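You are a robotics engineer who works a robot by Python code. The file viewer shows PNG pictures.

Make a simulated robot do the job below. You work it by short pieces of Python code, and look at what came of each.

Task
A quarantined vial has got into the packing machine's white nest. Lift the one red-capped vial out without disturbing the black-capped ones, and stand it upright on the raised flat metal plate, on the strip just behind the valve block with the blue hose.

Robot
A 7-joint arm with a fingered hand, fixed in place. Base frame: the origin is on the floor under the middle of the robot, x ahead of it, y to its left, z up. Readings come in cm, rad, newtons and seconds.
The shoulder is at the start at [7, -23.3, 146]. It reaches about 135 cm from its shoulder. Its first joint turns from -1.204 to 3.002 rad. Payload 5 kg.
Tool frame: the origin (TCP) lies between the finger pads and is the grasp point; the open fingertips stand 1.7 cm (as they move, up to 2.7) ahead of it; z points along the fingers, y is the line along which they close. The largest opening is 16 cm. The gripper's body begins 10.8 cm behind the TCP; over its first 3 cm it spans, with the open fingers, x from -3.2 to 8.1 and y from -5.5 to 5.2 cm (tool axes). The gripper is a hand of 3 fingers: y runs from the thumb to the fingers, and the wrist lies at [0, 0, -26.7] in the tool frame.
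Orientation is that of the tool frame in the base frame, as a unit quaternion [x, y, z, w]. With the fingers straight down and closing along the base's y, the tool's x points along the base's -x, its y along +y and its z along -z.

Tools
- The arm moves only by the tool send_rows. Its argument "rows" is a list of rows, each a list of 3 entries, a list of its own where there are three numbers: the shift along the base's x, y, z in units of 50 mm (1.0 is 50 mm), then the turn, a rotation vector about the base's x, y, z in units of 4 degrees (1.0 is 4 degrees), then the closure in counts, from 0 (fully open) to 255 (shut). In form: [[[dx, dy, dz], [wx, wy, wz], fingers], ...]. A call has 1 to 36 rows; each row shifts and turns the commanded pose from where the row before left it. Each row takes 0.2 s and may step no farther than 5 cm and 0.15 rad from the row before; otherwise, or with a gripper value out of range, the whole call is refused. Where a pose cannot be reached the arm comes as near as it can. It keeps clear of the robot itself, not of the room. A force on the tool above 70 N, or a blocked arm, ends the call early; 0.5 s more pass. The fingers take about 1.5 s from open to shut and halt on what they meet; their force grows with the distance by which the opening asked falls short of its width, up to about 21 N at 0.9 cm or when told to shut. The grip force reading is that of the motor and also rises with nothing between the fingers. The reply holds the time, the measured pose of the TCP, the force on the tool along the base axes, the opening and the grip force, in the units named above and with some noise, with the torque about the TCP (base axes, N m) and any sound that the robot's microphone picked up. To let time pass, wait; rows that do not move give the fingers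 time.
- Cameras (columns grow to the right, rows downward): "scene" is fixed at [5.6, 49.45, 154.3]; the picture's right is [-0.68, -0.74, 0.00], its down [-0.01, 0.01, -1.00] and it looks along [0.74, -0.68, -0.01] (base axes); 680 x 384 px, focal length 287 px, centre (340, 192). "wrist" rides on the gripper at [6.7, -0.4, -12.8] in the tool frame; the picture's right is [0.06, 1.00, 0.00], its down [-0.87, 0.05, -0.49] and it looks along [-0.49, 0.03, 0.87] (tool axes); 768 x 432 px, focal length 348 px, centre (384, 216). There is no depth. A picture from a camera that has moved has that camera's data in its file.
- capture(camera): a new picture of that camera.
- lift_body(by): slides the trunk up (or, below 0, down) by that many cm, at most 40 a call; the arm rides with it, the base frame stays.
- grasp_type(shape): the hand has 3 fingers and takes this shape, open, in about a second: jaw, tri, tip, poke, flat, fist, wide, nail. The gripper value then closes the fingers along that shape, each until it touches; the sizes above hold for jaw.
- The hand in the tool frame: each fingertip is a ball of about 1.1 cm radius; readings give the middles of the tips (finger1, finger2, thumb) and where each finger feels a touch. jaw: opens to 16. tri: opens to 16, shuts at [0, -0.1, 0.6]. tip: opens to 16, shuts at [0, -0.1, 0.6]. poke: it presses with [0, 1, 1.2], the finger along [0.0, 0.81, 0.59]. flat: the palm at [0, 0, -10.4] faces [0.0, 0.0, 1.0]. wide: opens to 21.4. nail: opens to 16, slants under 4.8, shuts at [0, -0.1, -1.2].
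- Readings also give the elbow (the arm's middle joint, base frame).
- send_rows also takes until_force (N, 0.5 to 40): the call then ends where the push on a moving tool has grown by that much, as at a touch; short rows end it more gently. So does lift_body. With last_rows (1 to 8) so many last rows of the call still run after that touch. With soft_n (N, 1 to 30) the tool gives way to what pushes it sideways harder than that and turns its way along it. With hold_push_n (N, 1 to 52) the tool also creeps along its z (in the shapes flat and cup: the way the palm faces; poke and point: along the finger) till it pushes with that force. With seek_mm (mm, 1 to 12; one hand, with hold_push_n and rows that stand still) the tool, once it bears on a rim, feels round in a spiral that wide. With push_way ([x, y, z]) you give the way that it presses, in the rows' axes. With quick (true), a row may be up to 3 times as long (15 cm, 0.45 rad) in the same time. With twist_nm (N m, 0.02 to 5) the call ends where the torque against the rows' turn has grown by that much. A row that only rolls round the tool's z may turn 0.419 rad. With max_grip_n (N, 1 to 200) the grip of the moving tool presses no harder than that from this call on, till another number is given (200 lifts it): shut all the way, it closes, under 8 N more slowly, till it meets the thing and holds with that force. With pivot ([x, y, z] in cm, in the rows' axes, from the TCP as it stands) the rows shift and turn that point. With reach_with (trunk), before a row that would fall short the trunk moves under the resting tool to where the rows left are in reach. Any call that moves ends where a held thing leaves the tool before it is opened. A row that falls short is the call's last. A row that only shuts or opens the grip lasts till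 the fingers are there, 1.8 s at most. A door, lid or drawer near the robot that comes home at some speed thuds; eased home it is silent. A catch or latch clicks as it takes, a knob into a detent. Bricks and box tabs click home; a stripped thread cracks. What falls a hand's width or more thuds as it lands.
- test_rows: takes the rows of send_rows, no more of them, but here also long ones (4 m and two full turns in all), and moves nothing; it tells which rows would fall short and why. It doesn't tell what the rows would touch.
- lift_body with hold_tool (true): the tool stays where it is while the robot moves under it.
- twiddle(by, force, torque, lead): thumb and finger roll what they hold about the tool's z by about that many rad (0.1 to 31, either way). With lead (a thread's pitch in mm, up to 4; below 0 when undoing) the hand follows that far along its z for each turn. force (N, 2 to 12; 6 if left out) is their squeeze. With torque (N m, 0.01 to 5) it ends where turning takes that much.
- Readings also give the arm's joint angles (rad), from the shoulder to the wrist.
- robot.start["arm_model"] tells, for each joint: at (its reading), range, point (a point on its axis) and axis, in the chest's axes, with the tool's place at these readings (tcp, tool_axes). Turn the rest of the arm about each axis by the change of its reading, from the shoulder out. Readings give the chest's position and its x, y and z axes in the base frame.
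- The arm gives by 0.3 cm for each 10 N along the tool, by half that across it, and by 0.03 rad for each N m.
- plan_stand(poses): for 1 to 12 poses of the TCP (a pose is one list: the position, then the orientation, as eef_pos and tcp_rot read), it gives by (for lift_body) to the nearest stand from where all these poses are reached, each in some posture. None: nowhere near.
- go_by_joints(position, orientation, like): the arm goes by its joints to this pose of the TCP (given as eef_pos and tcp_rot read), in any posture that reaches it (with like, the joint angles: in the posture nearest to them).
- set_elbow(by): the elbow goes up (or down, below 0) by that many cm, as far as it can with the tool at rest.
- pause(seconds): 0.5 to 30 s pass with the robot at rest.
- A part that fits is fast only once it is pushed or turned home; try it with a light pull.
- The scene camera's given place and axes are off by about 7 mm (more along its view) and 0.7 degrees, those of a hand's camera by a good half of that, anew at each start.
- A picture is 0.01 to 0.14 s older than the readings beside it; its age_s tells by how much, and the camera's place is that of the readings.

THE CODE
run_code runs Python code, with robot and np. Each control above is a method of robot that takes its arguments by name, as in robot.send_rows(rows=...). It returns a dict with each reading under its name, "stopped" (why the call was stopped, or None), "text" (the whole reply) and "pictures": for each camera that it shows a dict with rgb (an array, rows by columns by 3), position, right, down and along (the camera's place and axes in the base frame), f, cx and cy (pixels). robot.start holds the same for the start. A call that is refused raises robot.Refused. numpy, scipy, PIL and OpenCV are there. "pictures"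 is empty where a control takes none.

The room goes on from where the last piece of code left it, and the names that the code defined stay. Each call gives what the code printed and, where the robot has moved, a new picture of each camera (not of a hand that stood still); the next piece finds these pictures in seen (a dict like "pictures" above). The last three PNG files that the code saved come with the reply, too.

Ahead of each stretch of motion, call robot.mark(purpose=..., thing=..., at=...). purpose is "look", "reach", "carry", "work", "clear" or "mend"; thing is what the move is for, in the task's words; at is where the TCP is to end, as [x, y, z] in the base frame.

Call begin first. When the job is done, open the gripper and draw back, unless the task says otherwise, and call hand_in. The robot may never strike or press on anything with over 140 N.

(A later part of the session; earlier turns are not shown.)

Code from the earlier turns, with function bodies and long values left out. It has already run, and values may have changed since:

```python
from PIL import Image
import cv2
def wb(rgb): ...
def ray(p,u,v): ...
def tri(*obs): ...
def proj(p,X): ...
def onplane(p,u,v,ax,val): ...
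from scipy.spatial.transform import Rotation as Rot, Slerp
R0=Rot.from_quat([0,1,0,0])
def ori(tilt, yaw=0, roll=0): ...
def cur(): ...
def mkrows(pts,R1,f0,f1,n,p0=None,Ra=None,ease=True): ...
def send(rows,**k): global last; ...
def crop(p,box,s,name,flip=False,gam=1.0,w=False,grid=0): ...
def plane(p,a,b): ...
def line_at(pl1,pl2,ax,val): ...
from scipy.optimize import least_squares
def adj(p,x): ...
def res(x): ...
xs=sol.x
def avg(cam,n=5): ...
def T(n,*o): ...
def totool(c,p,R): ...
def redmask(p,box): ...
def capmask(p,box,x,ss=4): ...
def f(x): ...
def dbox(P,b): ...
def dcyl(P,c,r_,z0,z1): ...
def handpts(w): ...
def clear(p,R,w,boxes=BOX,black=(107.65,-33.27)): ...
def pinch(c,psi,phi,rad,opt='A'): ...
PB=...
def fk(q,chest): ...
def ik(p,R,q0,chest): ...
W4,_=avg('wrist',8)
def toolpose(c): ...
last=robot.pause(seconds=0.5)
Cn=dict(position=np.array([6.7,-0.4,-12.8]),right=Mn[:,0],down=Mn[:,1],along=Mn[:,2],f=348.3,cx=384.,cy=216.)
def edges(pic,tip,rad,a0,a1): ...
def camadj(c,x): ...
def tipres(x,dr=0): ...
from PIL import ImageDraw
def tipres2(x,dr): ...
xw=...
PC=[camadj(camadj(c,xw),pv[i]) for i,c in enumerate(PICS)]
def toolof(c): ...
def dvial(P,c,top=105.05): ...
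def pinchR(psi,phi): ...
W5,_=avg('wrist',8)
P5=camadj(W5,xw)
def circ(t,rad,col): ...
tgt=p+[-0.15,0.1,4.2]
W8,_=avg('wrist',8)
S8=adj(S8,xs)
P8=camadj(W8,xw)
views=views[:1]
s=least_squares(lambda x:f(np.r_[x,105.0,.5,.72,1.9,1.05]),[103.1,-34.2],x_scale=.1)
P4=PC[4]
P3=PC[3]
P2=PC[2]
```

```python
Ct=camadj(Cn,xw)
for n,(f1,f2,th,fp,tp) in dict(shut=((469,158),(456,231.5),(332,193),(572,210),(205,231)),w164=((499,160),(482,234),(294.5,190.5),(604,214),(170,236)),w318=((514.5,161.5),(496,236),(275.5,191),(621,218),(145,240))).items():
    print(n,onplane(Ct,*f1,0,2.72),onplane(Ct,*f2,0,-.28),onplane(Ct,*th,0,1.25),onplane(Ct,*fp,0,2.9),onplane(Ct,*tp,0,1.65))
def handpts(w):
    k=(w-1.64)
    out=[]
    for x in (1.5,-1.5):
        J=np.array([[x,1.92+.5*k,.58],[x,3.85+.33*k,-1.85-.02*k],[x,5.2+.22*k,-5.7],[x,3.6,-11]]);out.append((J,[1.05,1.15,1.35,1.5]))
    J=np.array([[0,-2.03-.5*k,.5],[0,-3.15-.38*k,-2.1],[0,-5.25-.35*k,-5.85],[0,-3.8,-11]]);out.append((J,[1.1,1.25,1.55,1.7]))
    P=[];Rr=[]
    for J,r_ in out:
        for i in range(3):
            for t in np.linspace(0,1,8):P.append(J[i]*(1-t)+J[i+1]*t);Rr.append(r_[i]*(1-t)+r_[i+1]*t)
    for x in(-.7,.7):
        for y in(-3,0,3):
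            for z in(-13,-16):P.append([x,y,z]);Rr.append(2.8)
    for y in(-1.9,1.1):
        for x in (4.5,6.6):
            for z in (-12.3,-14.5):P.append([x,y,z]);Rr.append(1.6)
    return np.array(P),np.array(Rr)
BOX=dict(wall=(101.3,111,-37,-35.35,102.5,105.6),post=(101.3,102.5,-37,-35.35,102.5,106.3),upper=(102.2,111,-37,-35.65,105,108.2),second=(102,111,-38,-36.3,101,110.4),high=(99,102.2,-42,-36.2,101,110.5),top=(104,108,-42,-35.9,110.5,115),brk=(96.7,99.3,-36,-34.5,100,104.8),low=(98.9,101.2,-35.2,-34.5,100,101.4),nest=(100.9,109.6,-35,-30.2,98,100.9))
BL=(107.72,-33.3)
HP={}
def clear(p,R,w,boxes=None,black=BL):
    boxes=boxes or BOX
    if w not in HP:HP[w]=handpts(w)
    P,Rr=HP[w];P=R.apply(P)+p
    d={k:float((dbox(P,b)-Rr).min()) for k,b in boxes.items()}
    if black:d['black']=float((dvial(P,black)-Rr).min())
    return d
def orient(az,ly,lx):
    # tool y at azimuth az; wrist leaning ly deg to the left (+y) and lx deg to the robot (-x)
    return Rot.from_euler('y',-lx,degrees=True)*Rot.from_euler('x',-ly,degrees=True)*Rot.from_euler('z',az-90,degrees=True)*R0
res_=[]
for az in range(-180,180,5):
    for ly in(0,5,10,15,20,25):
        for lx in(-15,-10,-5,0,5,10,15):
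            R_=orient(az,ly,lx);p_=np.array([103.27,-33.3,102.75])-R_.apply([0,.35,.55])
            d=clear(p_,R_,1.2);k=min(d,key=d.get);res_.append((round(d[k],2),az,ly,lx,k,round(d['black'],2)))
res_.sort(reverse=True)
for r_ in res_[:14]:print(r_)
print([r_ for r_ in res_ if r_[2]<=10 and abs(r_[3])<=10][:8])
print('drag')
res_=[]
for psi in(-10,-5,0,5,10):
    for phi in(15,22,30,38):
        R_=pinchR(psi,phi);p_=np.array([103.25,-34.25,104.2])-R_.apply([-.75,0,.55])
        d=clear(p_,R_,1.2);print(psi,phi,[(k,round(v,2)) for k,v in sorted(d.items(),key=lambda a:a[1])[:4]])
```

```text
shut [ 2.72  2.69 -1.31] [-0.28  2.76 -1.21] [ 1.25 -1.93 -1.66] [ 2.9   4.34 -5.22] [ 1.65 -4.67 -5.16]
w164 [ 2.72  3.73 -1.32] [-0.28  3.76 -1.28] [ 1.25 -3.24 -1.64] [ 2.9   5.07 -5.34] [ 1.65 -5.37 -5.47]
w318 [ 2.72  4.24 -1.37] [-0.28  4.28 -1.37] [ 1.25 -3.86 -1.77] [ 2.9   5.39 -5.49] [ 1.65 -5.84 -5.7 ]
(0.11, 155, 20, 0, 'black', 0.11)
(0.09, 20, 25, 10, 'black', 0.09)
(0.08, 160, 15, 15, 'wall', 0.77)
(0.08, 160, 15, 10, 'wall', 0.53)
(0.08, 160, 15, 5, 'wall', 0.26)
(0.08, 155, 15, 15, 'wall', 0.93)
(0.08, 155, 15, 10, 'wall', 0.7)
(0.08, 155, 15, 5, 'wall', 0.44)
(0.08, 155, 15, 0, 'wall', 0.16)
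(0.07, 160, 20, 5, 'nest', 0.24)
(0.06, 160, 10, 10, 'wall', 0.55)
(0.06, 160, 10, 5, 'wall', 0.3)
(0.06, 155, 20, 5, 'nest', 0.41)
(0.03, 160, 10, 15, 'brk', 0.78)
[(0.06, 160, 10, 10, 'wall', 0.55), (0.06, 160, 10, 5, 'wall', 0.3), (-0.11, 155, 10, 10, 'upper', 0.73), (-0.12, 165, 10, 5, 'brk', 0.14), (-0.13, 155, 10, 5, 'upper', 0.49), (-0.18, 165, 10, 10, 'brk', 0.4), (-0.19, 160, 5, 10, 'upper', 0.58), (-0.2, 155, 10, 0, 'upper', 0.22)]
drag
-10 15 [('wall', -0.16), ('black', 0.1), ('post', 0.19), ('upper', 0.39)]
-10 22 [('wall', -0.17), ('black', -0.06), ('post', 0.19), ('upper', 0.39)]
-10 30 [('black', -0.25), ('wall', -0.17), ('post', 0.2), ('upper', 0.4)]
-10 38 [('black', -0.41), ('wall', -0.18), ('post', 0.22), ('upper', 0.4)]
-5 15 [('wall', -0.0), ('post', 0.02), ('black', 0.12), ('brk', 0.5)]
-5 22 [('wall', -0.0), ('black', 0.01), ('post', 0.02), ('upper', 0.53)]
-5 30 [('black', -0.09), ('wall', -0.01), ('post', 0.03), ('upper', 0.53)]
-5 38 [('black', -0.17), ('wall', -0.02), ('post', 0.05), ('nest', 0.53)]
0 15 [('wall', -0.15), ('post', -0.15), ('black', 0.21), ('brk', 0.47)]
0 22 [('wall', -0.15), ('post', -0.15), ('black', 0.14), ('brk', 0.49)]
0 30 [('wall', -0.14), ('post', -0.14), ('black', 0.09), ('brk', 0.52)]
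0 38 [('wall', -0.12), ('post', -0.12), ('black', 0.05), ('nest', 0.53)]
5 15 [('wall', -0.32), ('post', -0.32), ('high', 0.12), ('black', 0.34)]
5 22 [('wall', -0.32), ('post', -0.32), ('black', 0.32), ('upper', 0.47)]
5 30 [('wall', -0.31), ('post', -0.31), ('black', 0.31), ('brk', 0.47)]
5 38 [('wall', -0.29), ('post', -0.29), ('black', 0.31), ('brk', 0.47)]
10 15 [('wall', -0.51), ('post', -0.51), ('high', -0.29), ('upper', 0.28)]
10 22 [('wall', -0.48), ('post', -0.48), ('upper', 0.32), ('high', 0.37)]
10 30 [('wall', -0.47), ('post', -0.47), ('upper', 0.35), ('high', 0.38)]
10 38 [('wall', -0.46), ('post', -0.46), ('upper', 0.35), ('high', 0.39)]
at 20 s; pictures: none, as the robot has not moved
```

```python
def handpts(w):
    k=(w-1.64)
    out=[]
    for x in (1.5,-1.5):
        J=np.array([[x,1.92+.5*k,.58],[x,3.75+.4*k,-1.3-.02*k],[x,5.07+.28*k,-5.35],[x,3.6,-11]]);out.append((J,[1.05,1.12,1.35,1.5]))
    J=np.array([[0,-2.03-.5*k,.5],[0,-3.24-.44*k,-1.65],[0,-5.37-.27*k,-5.45],[0,-3.8,-11]]);out.append((J,[1.17,1.25,1.55,1.7]))
    P=[];Rr=[]
    for J,r_ in out:
        for i in range(3):
            for t in np.linspace(0,1,8):P.append(J[i]*(1-t)+J[i+1]*t);Rr.append(r_[i]*(1-t)+r_[i+1]*t)
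    for x in(-.7,.7):
        for y in(-3,0,3):
            for z in(-13,-16):P.append([x,y,z]);Rr.append(2.8)
    for y in(-1.9,1.1):
        for x in (4.5,6.6):
            for z in (-12.3,-14.5):P.append([x,y,z]);Rr.append(1.6)
    return np.array(P),np.array(Rr)
HP={}
def search(c,lys,lxs,w=1.0,n=8):
    res_=[]
    for az in range(-180,180,5):
        for ly in lys:
            for lx in lxs:
                R_=orient(az,ly,lx);p_=np.array(c)-R_.apply([0,.3,.55])
                d=clear(p_,R_,w);k=min(d,key=d.get);res_.append((round(d[k],2),az,ly,lx,k,round(d['black'],2)))
    res_.sort(reverse=True);return res_[:n]
print('upright');[print(r_) for r_ in search((103.27,-33.3,102.75),(0,5,10,15,20,25),(-10,-5,0,5,10,15,20))]
for th in(15,22,28,33):
    t=np.radians(th);ax_=np.array([0,np.sin(t),np.cos(t)])
    piv=np.array([103.25,-32.45-1.85*np.tan(t),98.9]);b0=piv+.85*np.array([0,-np.cos(t),np.sin(t)]);c=b0+3.8*ax_
    print('lean',th,'collar',c.round(2),'nipple',(b0+5.1*ax_).round(2),'foot',piv.round(2));[print(r_) for r_ in search(c,(th-5,th),(0,5),n=6)]
for az in(90,60,120,0,180):
    R_=orient(az,0,0);p_=np.array([111.0,-7,97.85])-R_.apply([0,.45,.55])
    print(az,sorted([(round(v,1),k) for k,v in clear(p_,R_,2.0,PB,None).items()])[:3],robot.plan_stand(poses=[list(p_)+list(R_.as_quat())])['text'])
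```

```text
upright
(0.08, 160, 20, 5, 'nest', 0.12)
(0.07, 155, 20, 5, 'nest', 0.31)
(0.06, 160, 15, 15, 'wall', 0.7)
(0.06, 160, 15, 10, 'wall', 0.44)
(0.06, 160, 15, 5, 'wall', 0.15)
(0.04, 160, 10, 10, 'wall', 0.46)
(0.04, 160, 10, 5, 'wall', 0.19)
(0.04, 155, 15, 15, 'wall', 0.87)
lean 15 collar [103.25 -32.78 102.79] nipple [103.25 -32.45 104.05] foot [103.25 -32.95  98.9 ]
(0.28, 150, 15, 5, 'nest', 0.44)
(0.26, 155, 15, 5, 'black', 0.26)
(0.24, 155, 10, 5, 'upper', 0.26)
(0.16, 35, 15, 0, 'black', 0.16)
(0.14, 150, 15, 0, 'black', 0.14)
(0.12, 160, 15, 5, 'black', 0.12)
lean 22 collar [103.25 -32.56 102.74] nipple [103.25 -32.08 103.95] foot [103.25 -33.2   98.9 ]
(0.24, -175, 22, 0, 'wall', 0.41)
(0.22, -5, 22, 5, 'black', 0.22)
(0.2, -180, 22, 0, 'nest', 0.24)
(0.19, 145, 17, 0, 'nest', 0.28)
(0.19, 35, 17, 0, 'nest', 0.27)
(0.19, -5, 17, 5, 'wall', 0.21)
lean 28 collar [103.25 -32.4  102.65] nipple [103.25 -31.79 103.8 ] foot [103.25 -33.43  98.9 ]
(0.32, -10, 23, 5, 'wall', 0.39)
(0.24, -15, 23, 5, 'wall', 0.64)
(0.24, -15, 23, 0, 'nest', 0.34)
(0.24, -165, 23, 0, 'nest', 0.8)
(0.23, -10, 28, 5, 'nest', 0.42)
(0.22, -15, 28, 5, 'nest', 0.65)
lean 33 collar [103.25 -32.29 102.55] nipple [103.25 -31.59 103.64] foot [103.25 -33.65  98.9 ]
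(0.13, -25, 28, 0, 'nest', 0.47)
(0.13, -155, 28, 0, 'nest', 1.25)
(0.12, -10, 28, 5, 'nest', 0.38)
(0.12, -20, 28, 0, 'nest', 0.54)
(0.12, -160, 28, 0, 'nest', 1.09)
(0.11, -15, 28, 5, 'nest', 0.6)
90 [(1.1, 'conv'), (1.5, 'rail'), (2.1, 'plate')] by: None
60 [(-0.2, 'rail'), (0.4, 'conv'), (1.1, 'dog')] by: None
120 [(0.6, 'rail'), (1.1, 'conv'), (1.6, 'dog')] by: None
0 [(-0.8, 'rail'), (0.1, 'dog'), (0.6, 'conv')] by: None
180 [(-1.2, 'rail'), (-1.0, 'dog'), (-0.1, 'conv')] by: None
at 20 s; pictures: scene, wrist
```

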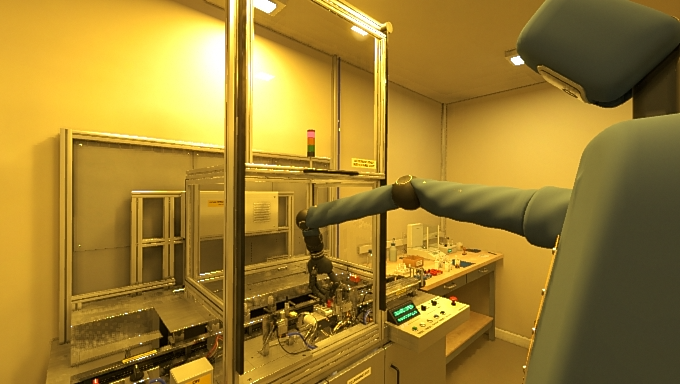

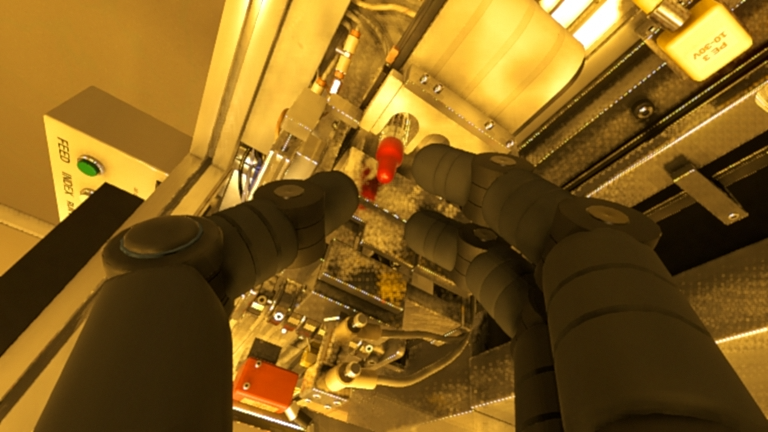

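```python
for x,y in((111.0,-7),(110.4,-9)):
  for lx in(0,3,5,7,10,14):
    s_=''
    for az in(90,135):
        R_=orient(az,0,lx);p_=np.array([x,y,97.85])-R_.apply([0,.45,.55])
        s_+=f" | az{az} {sorted([(round(v,1),k) for k,v in clear(p_,R_,2.0,PB,None).items()])[0]} {robot.plan_stand(poses=[list(p_)+list(R_.as_quat())])['text']}"
    print(x,y,lx,s_)
ch=np.array(last['chest position']);q=np.array(last['joint angles'])
for lx in (0,3,6):
  for dz in(-10,-20,-30):
    R_=orient(90,0,lx);p_=np.array([111,-7,97.85])-R_.apply([0,.45,.55]);qq,e=ik(p_,R_,np.array([1.8,.1,-2.4,.7,-.7,.6,1.0]),ch+[0,0,dz]);print(lx,dz,qq.round(2),round(e,2))
```

```text
111.0 -7 0  | az90 (1.1, 'conv') by: None | az135 (-0.2, 'rail') by: None
111.0 -7 3  | az90 (1.1, 'conv') by: None | az135 (-0.0, 'rail') by: None
111.0 -7 5  | az90 (1.1, 'bracket') by: -20.0 | az135 (0.1, 'rail') by: None
111.0 -7 7  | az90 (0.6, 'bracket') by: -10.0 | az135 (0.3, 'rail') by: -10.0
111.0 -7 10  | az90 (-0.0, 'bracket') by: -10.0 | az135 (0.5, 'rail') by: -10.0
111.0 -7 14  | az90 (-0.8, 'bracket') by: -10.0 | az135 (0.6, 'bracket') by: -10.0
110.4 -9 0  | az90 (1.7, 'conv') by: None | az135 (0.3, 'rail') by: None
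110.4 -9 3  | az90 (1.0, 'bracket') by: -20.0 | az135 (0.5, 'rail') by: None
110.4 -9 5  | az90 (0.6, 'bracket') by: -10.0 | az135 (0.7, 'rail') by: -10.0
110.4 -9 7  | az90 (0.1, 'bracket') by: -10.0 | az135 (0.8, 'rail') by: -10.0
110.4 -9 10  | az90 (-0.6, 'bracket') by: -10.0 | az135 (1.1, 'rail') by: -10.0
110.4 -9 14  | az90 (-1.4, 'bracket') by: -10.0 | az135 (1.0, 'bracket') by: -10.0
0 -10 [ 1.65 -0.13 -2.57  0.36 -1.08  0.93  0.73] 1.97
0 -20 [ 1.76 -0.13 -2.57  0.41 -1.17  0.98  0.68] 2.24
0 -30 [ 1.87 -0.12 -2.57  0.45 -1.23  1.03  0.64] 3.15
3 -10 [ 1.64 -0.14 -2.57  0.36 -1.07  0.91  0.74] 0.79
3 -20 [ 1.76 -0.13 -2.57  0.4  -1.16  0.96  0.69] 1.03
3 -30 [ 1.87 -0.12 -2.57  0.44 -1.22  1.01  0.65] 1.94
6 -10 [ 1.71 -0.09 -2.57  0.53 -0.94  0.83  0.89] 0.01
6 -20 [ 1.8  -0.1  -2.57  0.52 -1.05  0.91  0.81] 0.02
6 -30 [ 1.87 -0.13 -2.57  0.43 -1.21  0.99  0.66] 0.72
at 20 s; pictures: scene, wrist
```

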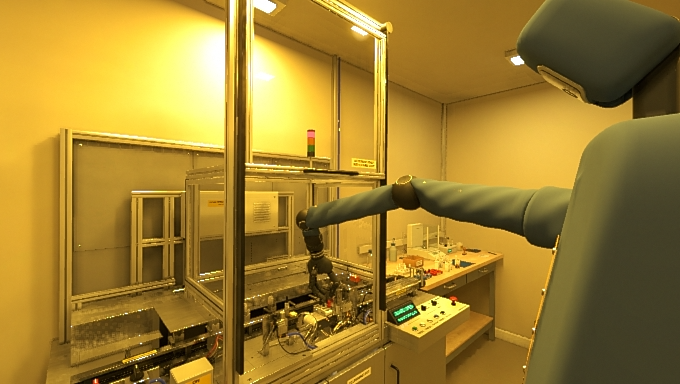

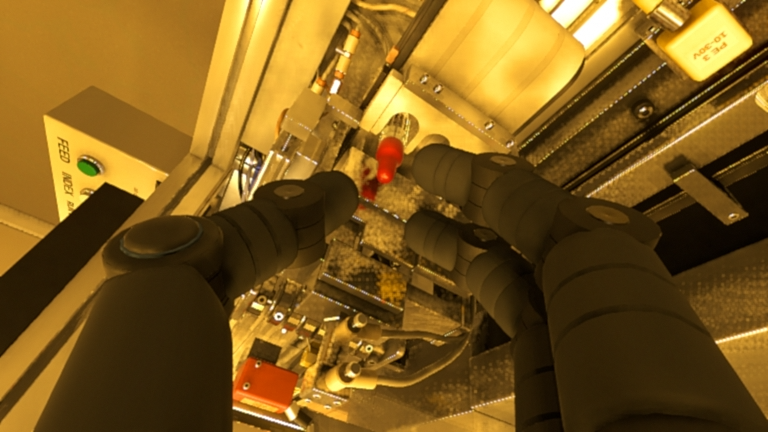

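```python
def fmt(d,n=4):return [(k,round(v,2)) for k,v in sorted(d.items(),key=lambda a:a[1])[:n]]
th=28;t=np.radians(th);ax_=np.array([0,np.sin(t),np.cos(t)]);piv=np.array([103.25,-33.45,98.9]);b0=piv+.85*np.array([0,-np.cos(t),np.sin(t)]);c=b0+3.85*ax_
for az in(-10,0,10,20,30,40,50,60,75):
    best=None
    for ly in(18,23,28):
        for lx in(-5,0,5,10):
            R_=orient(az,ly,lx);p_=c-R_.apply([0,.35,.55]);d=clear(p_,R_,1.0)
            if best is None or min(d.values())>best[0]:best=(min(d.values()),ly,lx,fmt(d,3))
    R_=orient(az,25,0);p_=c-R_.apply([0,.35,.55])
    print(az,best[1:],'| 25/0',fmt(clear(p_,R_,1.0),3))
for psi in(-4,-2,0,2):
    for phi in(18,24):
        R_=pinchR(psi,phi);p_=np.array([103.25,-34.22,104.3])-R_.apply([-.77,0,.55])
        print(psi,phi,fmt(clear(p_,R_,1.2)),fmt(clear(p_,R_,0.4),2),'| end',fmt(clear(p_+[0,2.45,-.45],R_,1.2),2))
print(onplane(P8,385,176,2,104.5),onplane(P8,385,176,0,103.27))
```

```text
-10 (23, 5, [('wall', 0.34), ('nest', 0.36), ('black', 0.45)]) | 25/0 [('black', 0.15), ('nest', 0.19), ('wall', 0.36)]
0 (18, 10, [('nest', 0.32), ('black', 0.34), ('wall', 0.47)]) | 25/0 [('black', -0.18), ('nest', 0.09), ('wall', 0.53)]
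10 (23, 10, [('nest', 0.24), ('black', 0.24), ('wall', 0.74)]) | 25/0 [('black', -0.21), ('nest', 0.01), ('wall', 0.75)]
20 (18, 10, [('black', 0.27), ('nest', 0.28), ('brk', 0.5)]) | 25/0 [('nest', -0.06), ('black', 0.09), ('brk', 0.95)]
30 (18, 5, [('nest', 0.16), ('brk', 0.26), ('black', 0.44)]) | 25/0 [('nest', -0.09), ('black', 0.33), ('brk', 0.72)]
40 (18, -5, [('nest', 0.12), ('post', 0.38), ('wall', 0.4)]) | 25/0 [('nest', -0.1), ('black', 0.55), ('wall', 0.61)]
50 (18, 10, [('nest', 0.08), ('wall', 0.1), ('post', 0.1)]) | 25/0 [('nest', -0.09), ('wall', 0.35), ('post', 0.35)]
60 (28, -5, [('nest', -0.08), ('post', 0.21), ('wall', 0.22)]) | 25/0 [('nest', -0.05), ('post', -0.01), ('wall', 0.06)]
75 (28, -5, [('post', -0.07), ('wall', -0.04), ('upper', 0.04)]) | 25/0 [('post', -0.28), ('upper', -0.28), ('wall', -0.22)]
-4 18 [('black', -0.04), ('wall', -0.04), ('post', -0.04), ('brk', 0.39)] [('wall', -0.07), ('post', 0.11)] | end [('black', 1.21), ('nest', 1.27)]
-4 24 [('black', -0.12), ('wall', -0.03), ('post', -0.03), ('brk', 0.43)] [('wall', -0.07), ('black', 0.08)] | end [('nest', 0.98), ('black', 1.26)]
-2 18 [('wall', -0.11), ('post', -0.11), ('black', 0.01), ('brk', 0.36)] [('wall', -0.02), ('post', 0.06)] | end [('nest', 1.28), ('black', 1.3)]
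-2 24 [('wall', -0.1), ('post', -0.1), ('black', -0.06), ('brk', 0.4)] [('wall', -0.02), ('post', 0.06)] | end [('nest', 0.99), ('black', 1.3)]
0 18 [('wall', -0.17), ('post', -0.17), ('black', 0.07), ('brk', 0.35)] [('wall', 0.0), ('post', 0.0)] | end [('nest', 1.29), ('black', 1.35)]
0 24 [('wall', -0.17), ('post', -0.17), ('black', 0.02), ('brk', 0.37)] [('wall', 0.0), ('post', 0.0)] | end [('nest', 0.99), ('black', 1.35)]
2 18 [('wall', -0.24), ('post', -0.24), ('black', 0.13), ('brk', 0.34)] [('wall', -0.06), ('post', -0.06)] | end [('nest', 1.29), ('black', 1.41)]
2 24 [('wall', -0.24), ('post', -0.24), ('black', 0.1), ('brk', 0.36)] [('wall', -0.05), ('post', -0.05)] | end [('nest', 1.0), ('black', 1.41)]
[103.28 -34.38 104.5 ] [103.27 -34.35 104.53]
at 20 s; pictures: none, as the robot has not moved
```

```python
pt,Rt=toolof(W8);print(pt,cur()[0])
Rd=pinchR(0,18)
cd=np.array([103.22,-34.02,104.47]);pd_=cd-Rd.apply([-.77,0,.55])
rows=mkrows([pd_+[0,.3,2.0],pd_],Rd,240,240,9,p0=pt,Ra=Rt)
p,R=pt,Rt
for r_ in rows:
    p=p+np.array(r_[0])*5;R=Rot.from_rotvec(np.radians(np.array(r_[1])*4))*R
    P,Rr=handpts(.95);print(p.round(2),fmt(clear(p,R,.95),3),'red',(dvial(R.apply(P)+p,(103.27,-34.34))-Rr).min().round(2))
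robot.mark(purpose='mend',thing='red-capped vial',at=pd_.round(1).tolist())
r=send(rows,until_force=3)
W9,_=avg('wrist',6);P9=camadj(W9,xw);pt,Rt=toolof(W9);print(pt,pd_)
def overlay(pic,extra=(),box=(320,130,460,270),k=8,name='a.png',gam=.6):
    im=Image.fromarray((255*(pic['rgb']/255.)**gam).astype(np.uint8)).crop(box).resize(((box[2]-box[0])*k,(box[3]-box[1])*k),Image.BICUBIC);d=ImageDraw.Draw(im)
    for t,rad,col in [(t,r_,'blue') for t,r_ in zip(last['fingertips'],(1.05,1.05,1.17))]+list(extra):
        t=np.array(t);n=t-Ct['position'];n/=np.linalg.norm(n);a=np.cross(n,[0,1,0]);a/=np.linalg.norm(a);b=np.cross(n,a)
        d.line([tuple((proj(Ct,t+rad*(a*np.cos(q_)+b*np.sin(q_)))-box[:2])*k) for q_ in np.linspace(0,6.3,50)],fill=col)
    im.save(name)
vt=Rt.inv().apply(np.array([103.27,-34.34,104.5])-pt);print(vt)
overlay(W9,[(vt,.5,'white')])
```

```text
[102.86454584 -32.58442314 108.62658445] [102.89 -32.63 108.63]
[102.86 -32.63 108.39] [('upper', 1.05), ('post', 1.38), ('high', 1.45)] red 2.43
[102.86 -32.69 108.01] [('upper', 1.0), ('post', 1.07), ('high', 1.37)] red 2.1
[102.86 -32.78 107.53] [('post', 0.73), ('upper', 0.93), ('wall', 1.16)] red 1.69
[102.86 -32.87 106.99] [('post', 0.44), ('wall', 0.74), ('upper', 0.86)] red 1.25
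[102.85 -32.96 106.42] [('post', 0.3), ('wall', 0.4), ('upper', 0.78)] red 0.84
[102.85 -33.04 105.87] [('post', 0.23), ('wall', 0.23), ('upper', 0.71)] red 0.5
[102.85 -33.11 105.39] [('wall', 0.16), ('post', 0.16), ('upper', 0.66)] red 0.29
[102.85 -33.17 105.01] [('wall', 0.11), ('post', 0.11), ('black', 0.46)] red 0.2
[102.85 -33.2  104.77] [('wall', 0.08), ('post', 0.08), ('black', 0.31)] red 0.18
time: 22.4
eef_pos: [102.8, -33.15, 104.71]
tcp_rot: [0.515, 0.843, -0.125, 0.09]
ft_force: [-0.4, 1.2, -0.1]
wrist_torque: [-0.01, 0.02, 0.03]
gripper_width: 1.01
finger_force: 0.1
shape: tip
fingertips: [[1.51, 1.48, 0.63], [-1.51, 1.48, 0.61], [-0.01, -1.76, 0.51]]
joint angles: [1.703, 0.26, -2.199, 0.84, -1.351, 0.208, 1.672]
elbow: [62.08, -35.06, 151.06]
joints allow a turn about the tool's z of: [1.396, -4.712]
trunk travel left (down, up): [-85.0, 9.0]
chest position: [0.99, -0.4, 146.2]
chest axes: [[1.0, 0.0, -0.0062], [0.0, 1.0, 0.0031], [0.0062, -0.0031, 1.0]]
[102.7820958  -33.24627825 104.8845251 ] [102.85486505 -33.20134697 104.77312321]
[-1.03637596 -0.00562346  0.71276264]
at 22 s; pictures: scene, wrist, a.png
```

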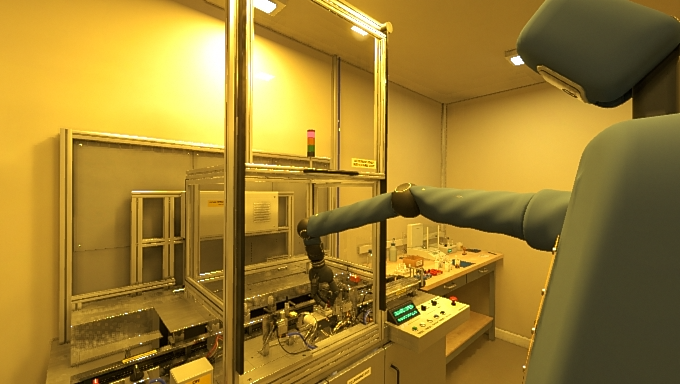

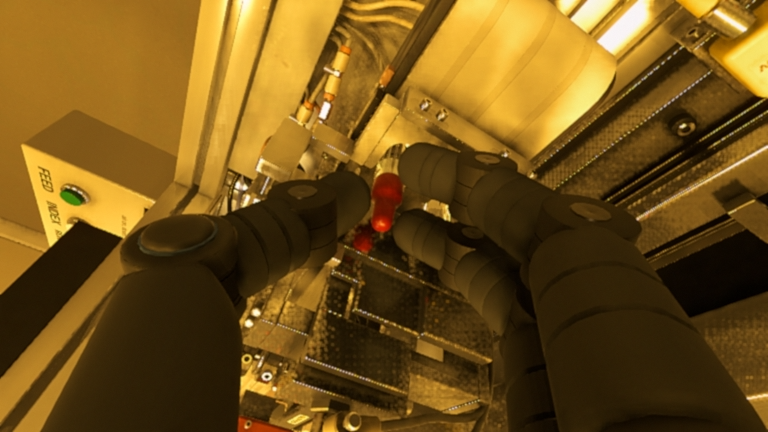

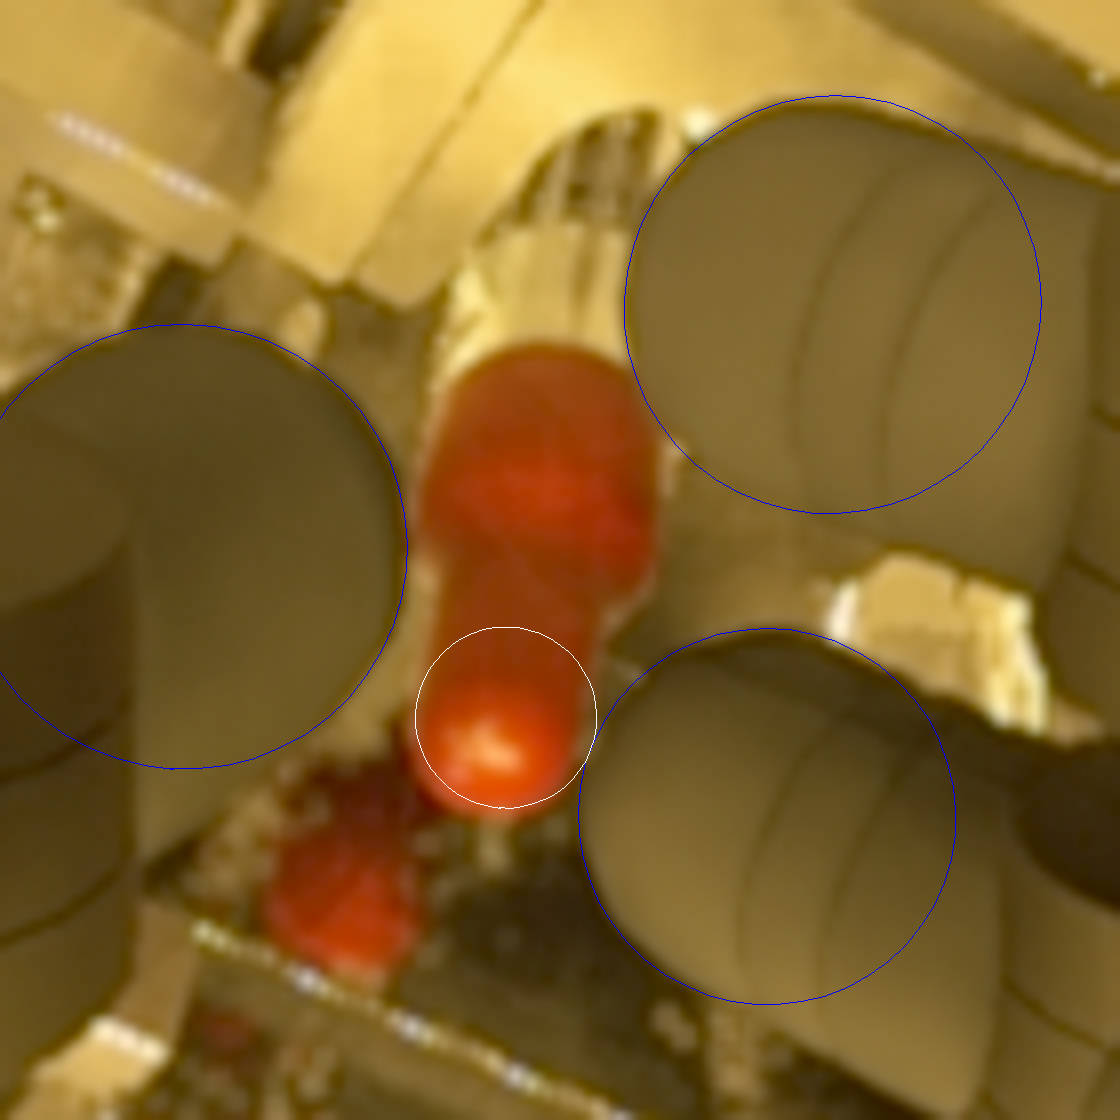

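```python
D=onplane(P9,381.8,221.5,2,104.5);print(D,onplane(P9,381.8,221.5,0,103.27))
for uv in[(362.5,243),(362,242),(363,244)]:
    print(onplane(P9,*uv,2,104.5),onplane(P9,*uv,0,D[0]))
print('tips',[(pt+Rt.apply(t)).round(2) for t in last['fingertips']])
views=[(P9,(369,168,406,234))]
crop(W9,(335,190,415,280),12,'a.png',gam=.5,grid=5)
```

```text
[103.27 -34.48 104.5 ] [103.27 -34.47 104.51]
[103.27 -36.36 104.5 ] [103.27 -36.36 104.5 ]
[103.21 -36.31 104.5 ] [103.27 -36.47 104.36]
[103.32 -36.41 104.5 ] [103.27 -36.25 104.63]
tips [array([103.42, -31.51, 103.68]), array([104.8 , -34.05, 104.56]), array([101.24, -34.19, 104.61])]
at 22 s; pictures: a.png
```

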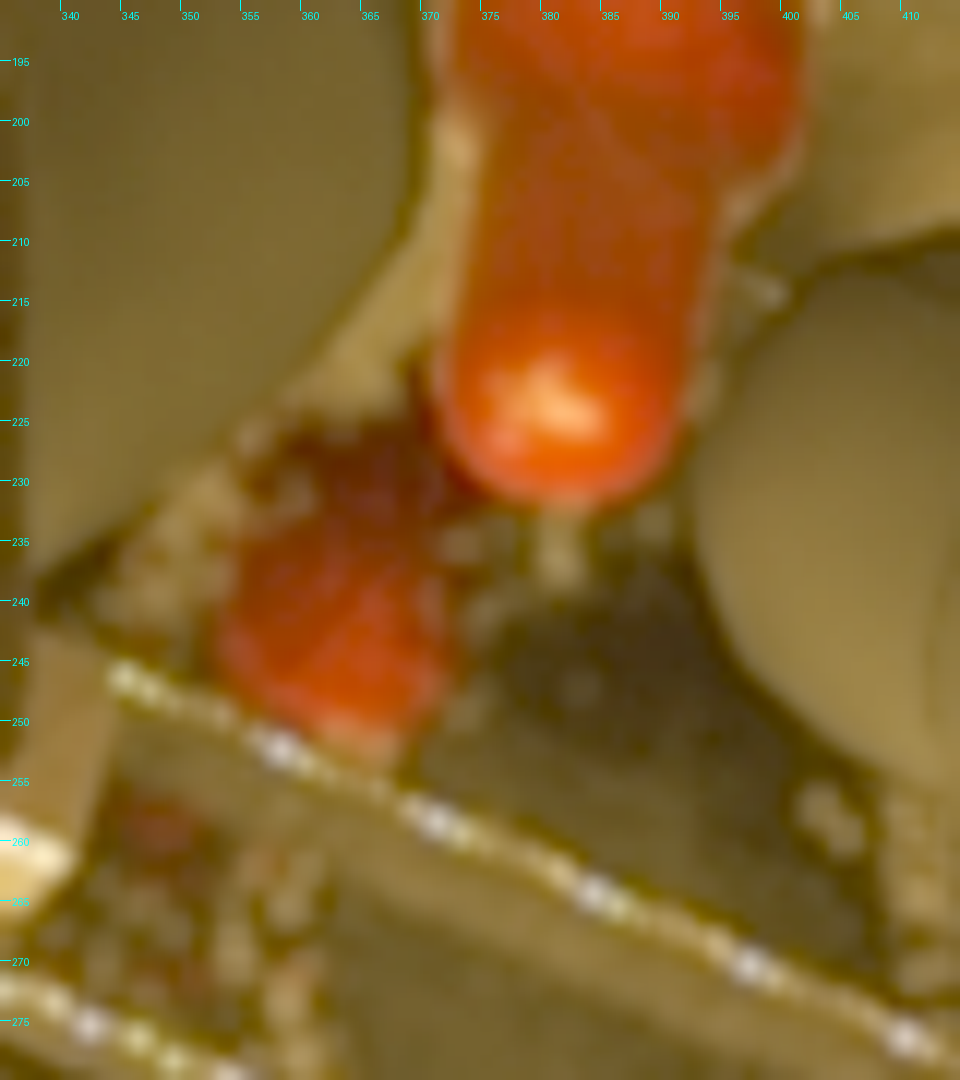

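```python
Z=[0,0,0]
rows=[[[.1/5,-.16/5,-.2/5],Z,240],[Z,Z,240],[Z,Z,252]]
ths=np.radians(29*np.array([0,.1,.27,.47,.67,.85,.96,1]))
yy=-.85*(np.cos(ths)-1)+5.45*np.sin(ths);zz=.85*np.sin(ths)+5.45*(np.cos(ths)-1)
rows+=[[[0,float(a/5),float(b/5)],Z,252] for a,b in zip(np.diff(yy),np.diff(zz))]
end=pt+[.1,-.16+yy[-1],-.2+zz[-1]]
robot.mark(purpose='mend',thing='red-capped vial',at=end.round(1).tolist())
r=send(rows,max_grip_n=5);Wd=r['pictures'].get('wrist')
r=send([[Z,Z,236]])
W10,_=avg('wrist',6);P10=camadj(W10,xw);pt,Rt=toolof(W10);print(pt)
S10,_=avg('scene',6);S10=adj(S10,xs)
overlay(W10,box=(320,130,470,290),k=7)
if Wd is not None:overlay(Wd,box=(320,130,470,290),k=7,name='b.png')
```

```text
time: 25.3
eef_pos: [102.87, -30.62, 104.38]
tcp_rot: [0.513, 0.844, -0.124, 0.092]
ft_force: [0.3, 1.0, -0.4]
wrist_torque: [-0.01, 0.01, 0.0]
gripper_width: 0.01
finger_force: 3.1
shape: tip
fingertips: [[1.5, 0.88, 0.58], [-1.52, 1.03, 0.56], [-0.03, -1.25, 0.46]]
touch: [-, [-1.28, 0.31, 0.73], [-0.79, -0.41, 0.57]]
joint angles: [1.691, 0.232, -2.187, 0.824, -1.36, 0.204, 1.686]
elbow: [62.17, -33.02, 150.76]
joints allow a turn about the tool's z of: [1.396, -4.887]
trunk travel left (down, up): [-85.0, 9.0]
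chest position: [1.0, -0.38, 146.19]
chest axes: [[1.0, 0.0, -0.0062], [0.0, 1.0, 0.0029], [0.0062, -0.0029, 1.0]]
time: 26.4
eef_pos: [102.87, -30.62, 104.41]
tcp_rot: [0.513, 0.844, -0.124, 0.092]
ft_force: [0.5, 0.2, 0.5]
mean force: [-0.08, 0.08, 0.11]
wrist_torque: [0.0, -0.02, -0.02]
gripper_width: 0.94
finger_force: 0.2
shape: tip
fingertips: [[1.42, 1.57, 0.56], [-1.49, 1.76, 0.68], [0.05, -1.78, 0.51]]
joint angles: [1.691, 0.232, -2.185, 0.824, -1.36, 0.204, 1.686]
elbow: [61.89, -33.21, 150.73]
joints allow a turn about the tool's z of: [1.396, -4.887]
trunk travel left (down, up): [-85.0, 9.0]
chest position: [0.98, -0.38, 146.2]
chest axes: [[1.0, 0.0, -0.0061], [0.0, 1.0, 0.003], [0.0061, -0.003, 1.0]]
[102.79284923 -30.53380315 104.4352798 ]
at 26 s; pictures: scene, wrist, a.png
```

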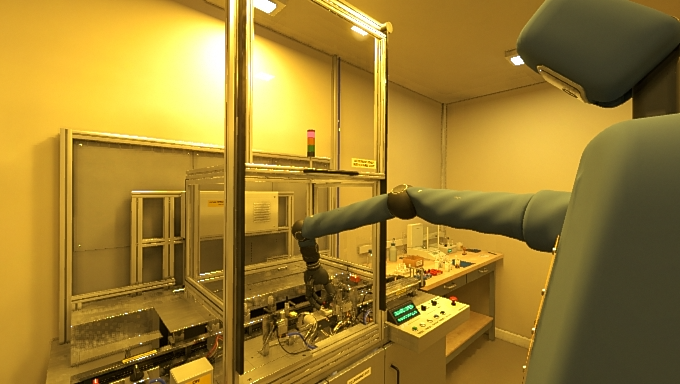

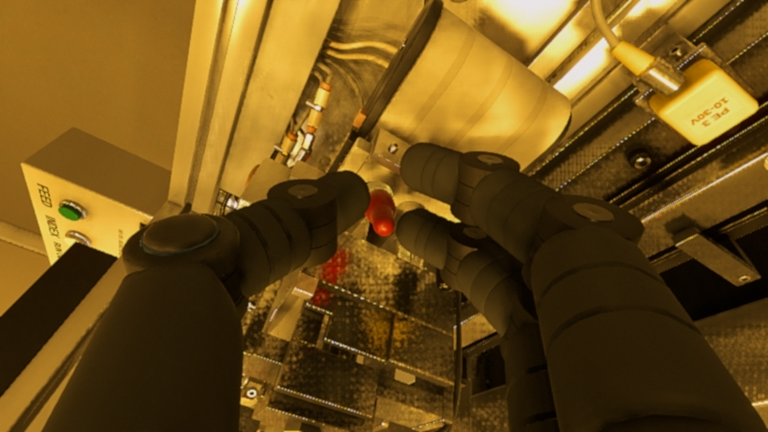

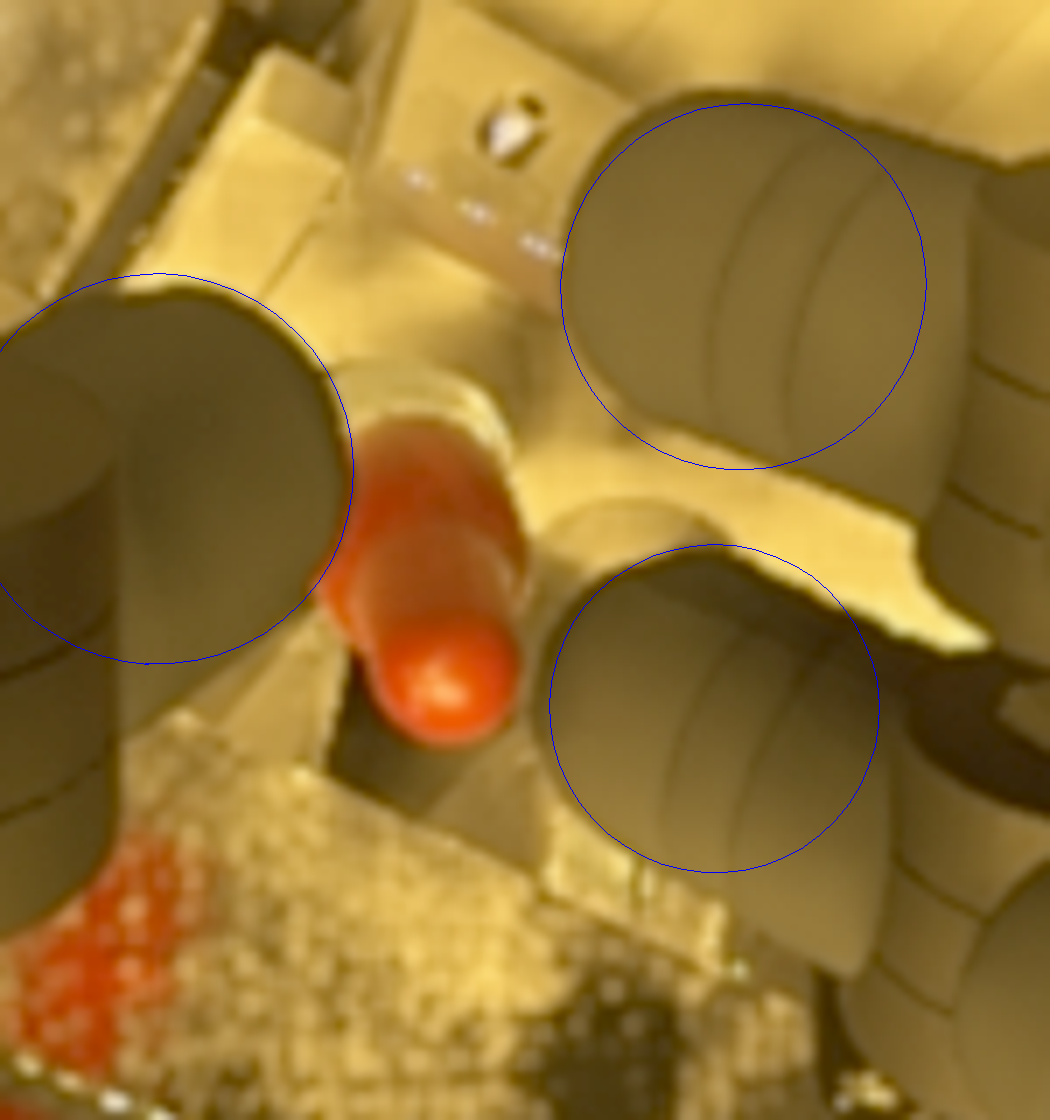

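```python
def capmask2(p,box,dome,ax,dims=(.5,.72,1.4,1.05),ss=3):
    rn,rc,hn,hc=dims   # hn: dome centre to collar top
    us=box[0]+(np.arange((box[2]-box[0])*ss)+.5)/ss;vs=box[1]+(np.arange((box[3]-box[1])*ss)+.5)/ss
    U,V=np.meshgrid(us,vs)
    D=p['along']+p['right']*((U-p['cx'])/p['f'])[...,None]+p['down']*((V-p['cy'])/p['f'])[...,None]
    o=p['position']-dome;Dn=D/np.linalg.norm(D,axis=-1,keepdims=True)
    best=np.linalg.norm(np.cross(Dn,o),axis=-1)-rn
    for s_,r_ in [(a,rn) for a in np.linspace(0,-hn,10)]+[(a,rc) for a in np.linspace(-hn,-hn-hc,10)]:
        t=(s_-o@ax)/(D@ax);best=np.minimum(best,np.linalg.norm(o+D*t[...,None]-s_*ax,axis=-1)-r_)
    m=1/(1+np.exp(np.clip(best/0.02,-50,50)))
    return cv2.GaussianBlur(cv2.resize(m,(box[2]-box[0],box[3]-box[1]),interpolation=cv2.INTER_AREA),(0,0),0.7)
def axis(a,b):
    v=np.array([np.tan(np.radians(b)),np.tan(np.radians(a)),1]);return v/np.linalg.norm(v)
box=(362,184,402,242)
rm=redmask(W10,box);U,V=np.meshgrid(np.arange(box[0],box[2])+.5,np.arange(box[1],box[3])+.5)
wgt=(np.hypot(U-342.5,V-197)>29.5)*1.
def g(x):return np.r_[((capmask2(P10,box,x[:3],axis(x[3],x[4]))-rm)*wgt).ravel(),(x[0]-103.27)/.03,x[4]/.7,(capmask2(S10,(321,298,331,312),x[:3],axis(x[3],x[4]))-redmask(S10,(321,298,331,312))).ravel()]
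s=least_squares(g,[103.27,-31.9,104.2,28,0],x_scale=[.1,.1,.1,1,1]);print(s.x.round(2),s.cost)
print('dome on slot plane',onplane(P10,383.7,226,0,103.27))
m=capmask2(P10,box,s.x[:3],axis(*s.x[3:]))
Image.fromarray(np.hstack([W10['rgb'][box[1]:box[3],box[0]:box[2]],np.dstack([rm,m,m*0])*255]).astype(np.uint8)).resize((80*14,58*14),Image.BICUBIC).save('a.png')
crop(S10,(305,280,345,325),22,'b.png',gam=.7,grid=5)
crop(W10,(290,100,500,330),5,'c.png',gam=.6,grid=10,flip=True)
print([(pt+Rt.apply(t)).round(2) for t in last['fingertips']])
```

```text
[103.27 -31.52 104.53  24.98   0.2 ] 20.751704085677705
dome on slot plane [103.27 -31.42 104.6 ]
[array([103.56, -28.81, 103.32]), array([105.06, -31.22, 104.01]), array([101.2 , -31.43, 104.14])]
at 26 s; pictures: a.png, b.png, c.png
```

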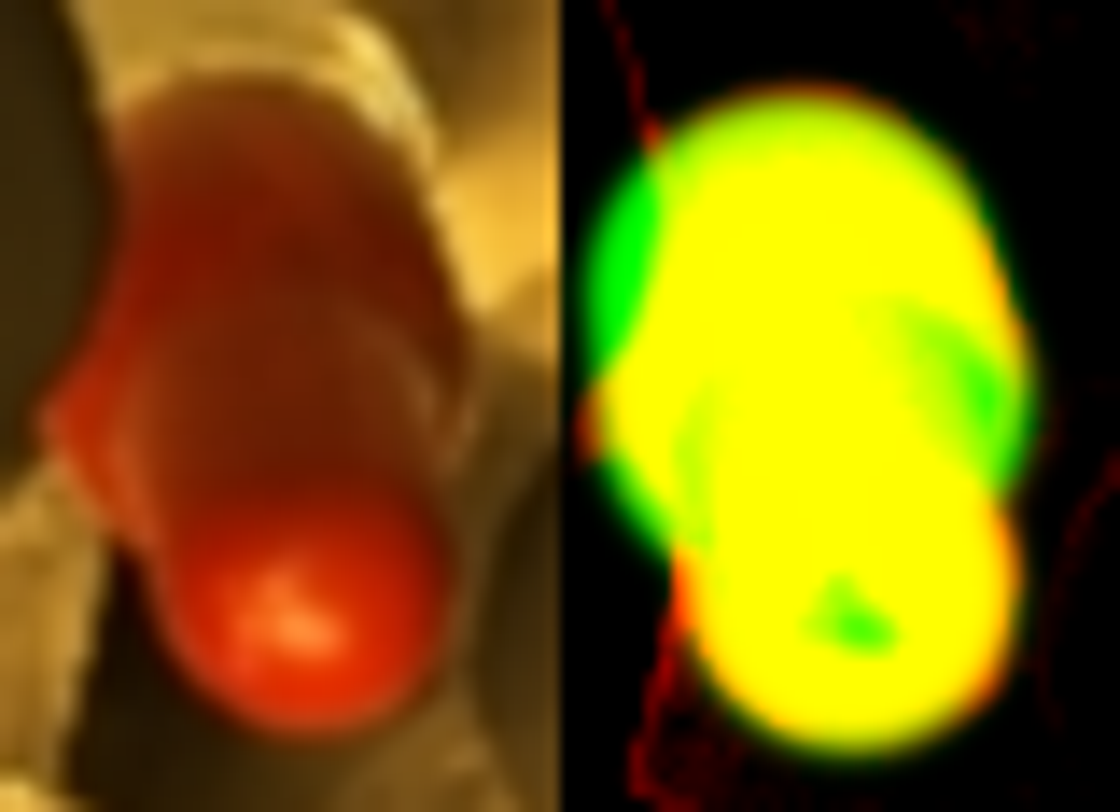

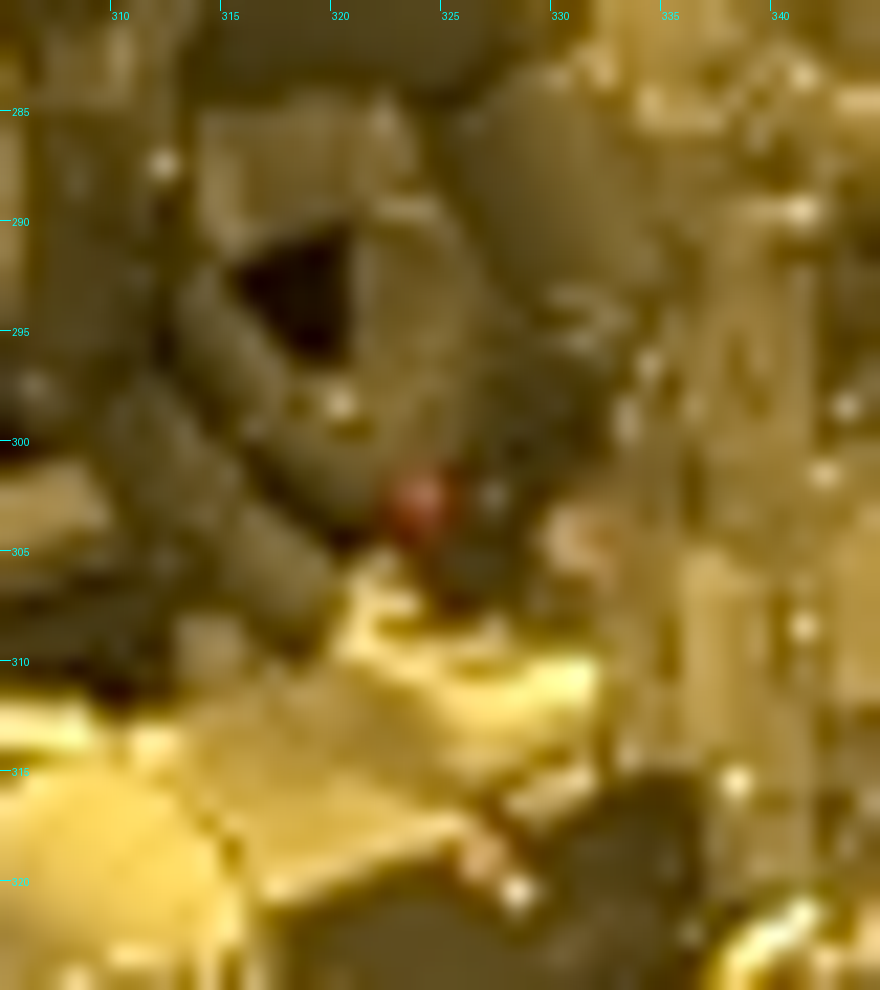

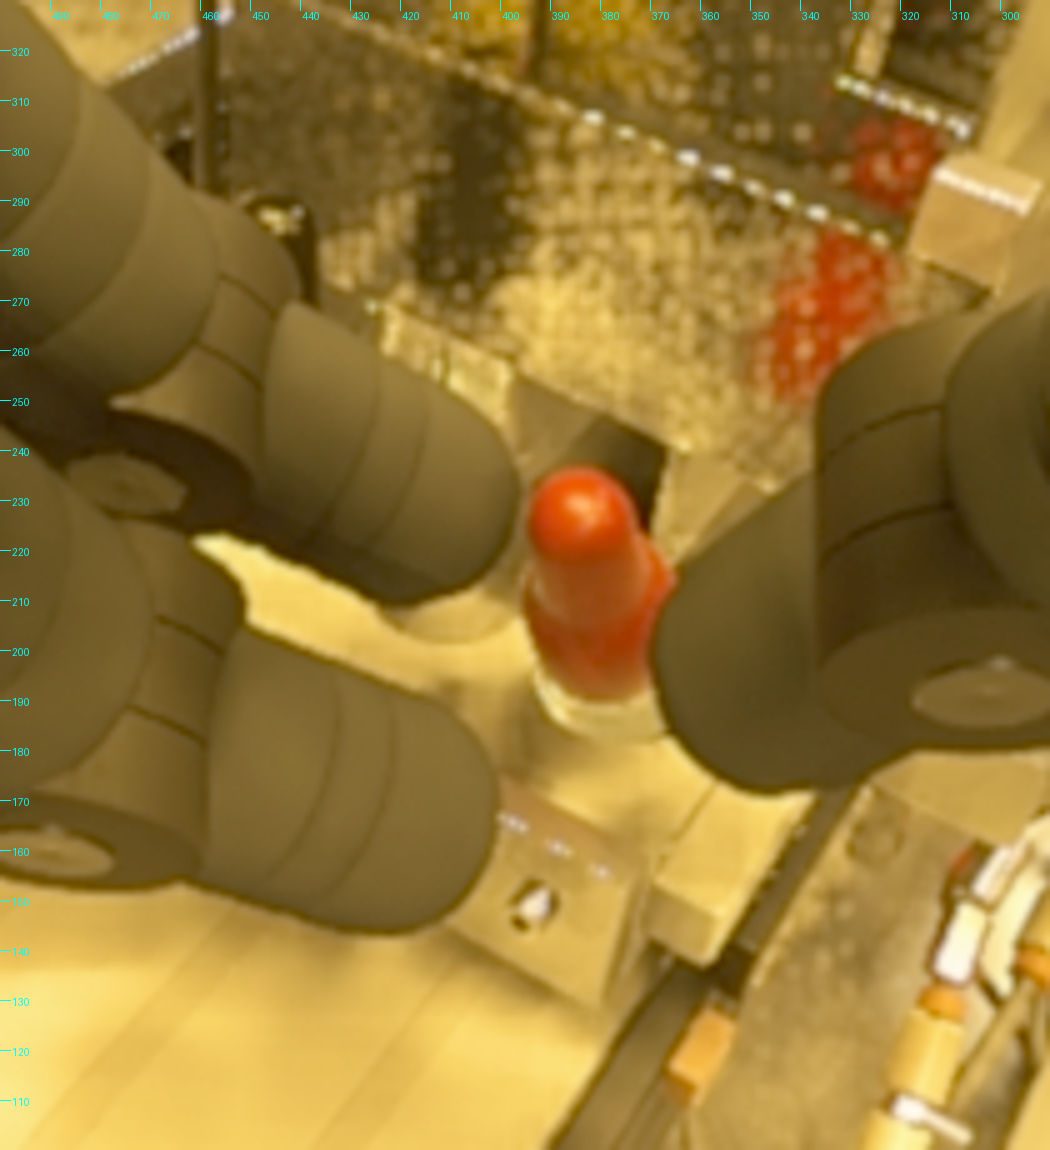

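```python
def g(x):return np.r_[((capmask2(P10,box,x[:3],axis(x[3],x[4]),(.465,.73,1.45,1.05))-rm)*wgt).ravel(),(x[0]-103.27)/.05,x[4]/1]
s=least_squares(g,[103.27,-31.6,104.4,26,0],x_scale=[.1,.1,.1,1,1]);print(s.x.round(2),s.cost)
dome=np.array([103.27,-31.52,104.5]);ax_=axis(26,0);cc=dome-1.9*ax_;print(cc)
BOX['wall']=(101.3,111,-37,-35.4,102.5,105.6);BOX['nest']=(100.9,109.6,-35,-31.1,98,100.8);BOX['rail']=(101.8,109.6,-31.2,-30.3,98,101.1)
VC=np.array([0,.45,.55])
for az in(-10,0,10,20,25,30,35,45):
    out=[]
    for ly,lx in((26,0),(22,0),(22,4),(26,4)):
        R_=orient(az,ly,lx);p_=cc-R_.apply(VC);out.append(fmt(clear(p_,R_,1.3),2))
    print(az,*out)
print('rail top',onplane(P10,378,156,1,-30.4),onplane(P10,398,166,1,-30.4),tri((P10,374,152),(P8,405,83),(P4,387,98)))
```

```text
[103.27 -31.48 104.61  25.17   0.46] 22.46249092493873
[103.27       -32.35290518 102.79229131]
-10 [('rail', 0.07), ('black', 0.16)] [('black', 0.14), ('rail', 0.15)] [('rail', 0.25), ('black', 0.39)] [('rail', 0.18), ('black', 0.41)]
0 [('black', -0.16), ('rail', -0.04)] [('black', -0.21), ('rail', 0.05)] [('black', 0.02), ('rail', 0.14)] [('rail', 0.05), ('black', 0.08)]
10 [('black', -0.17), ('rail', -0.13)] [('black', -0.26), ('rail', -0.02)] [('black', -0.08), ('rail', 0.05)] [('rail', -0.06), ('black', 0.0)]
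20 [('rail', -0.2), ('black', 0.13)] [('rail', -0.08), ('black', 0.03)] [('rail', -0.03), ('black', 0.14)] [('rail', -0.15), ('nest', 0.22)]
25 [('rail', -0.22), ('nest', 0.16)] [('rail', -0.1), ('black', 0.24)] [('rail', -0.06), ('black', 0.31)] [('rail', -0.18), ('nest', 0.2)]
30 [('rail', -0.24), ('nest', 0.16)] [('rail', -0.12), ('nest', 0.3)] [('rail', -0.09), ('nest', 0.32)] [('rail', -0.21), ('nest', 0.19)]
35 [('rail', -0.25), ('nest', 0.16)] [('rail', -0.13), ('nest', 0.3)] [('rail', -0.11), ('brk', 0.27)] [('rail', -0.23), ('nest', 0.18)]
45 [('rail', -0.25), ('nest', 0.16)] [('rail', -0.13), ('post', 0.29)] [('rail', -0.14), ('nest', 0.29)] [('rail', -0.26), ('nest', 0.15)]
rail top [101.92 -30.4  101.77] [102.98 -30.4  101.69] (array([101.97, -31.54, 100.1 ]), [0.06, 0.07, 0.13])
at 26 s; pictures: none, as the robot has not moved
```

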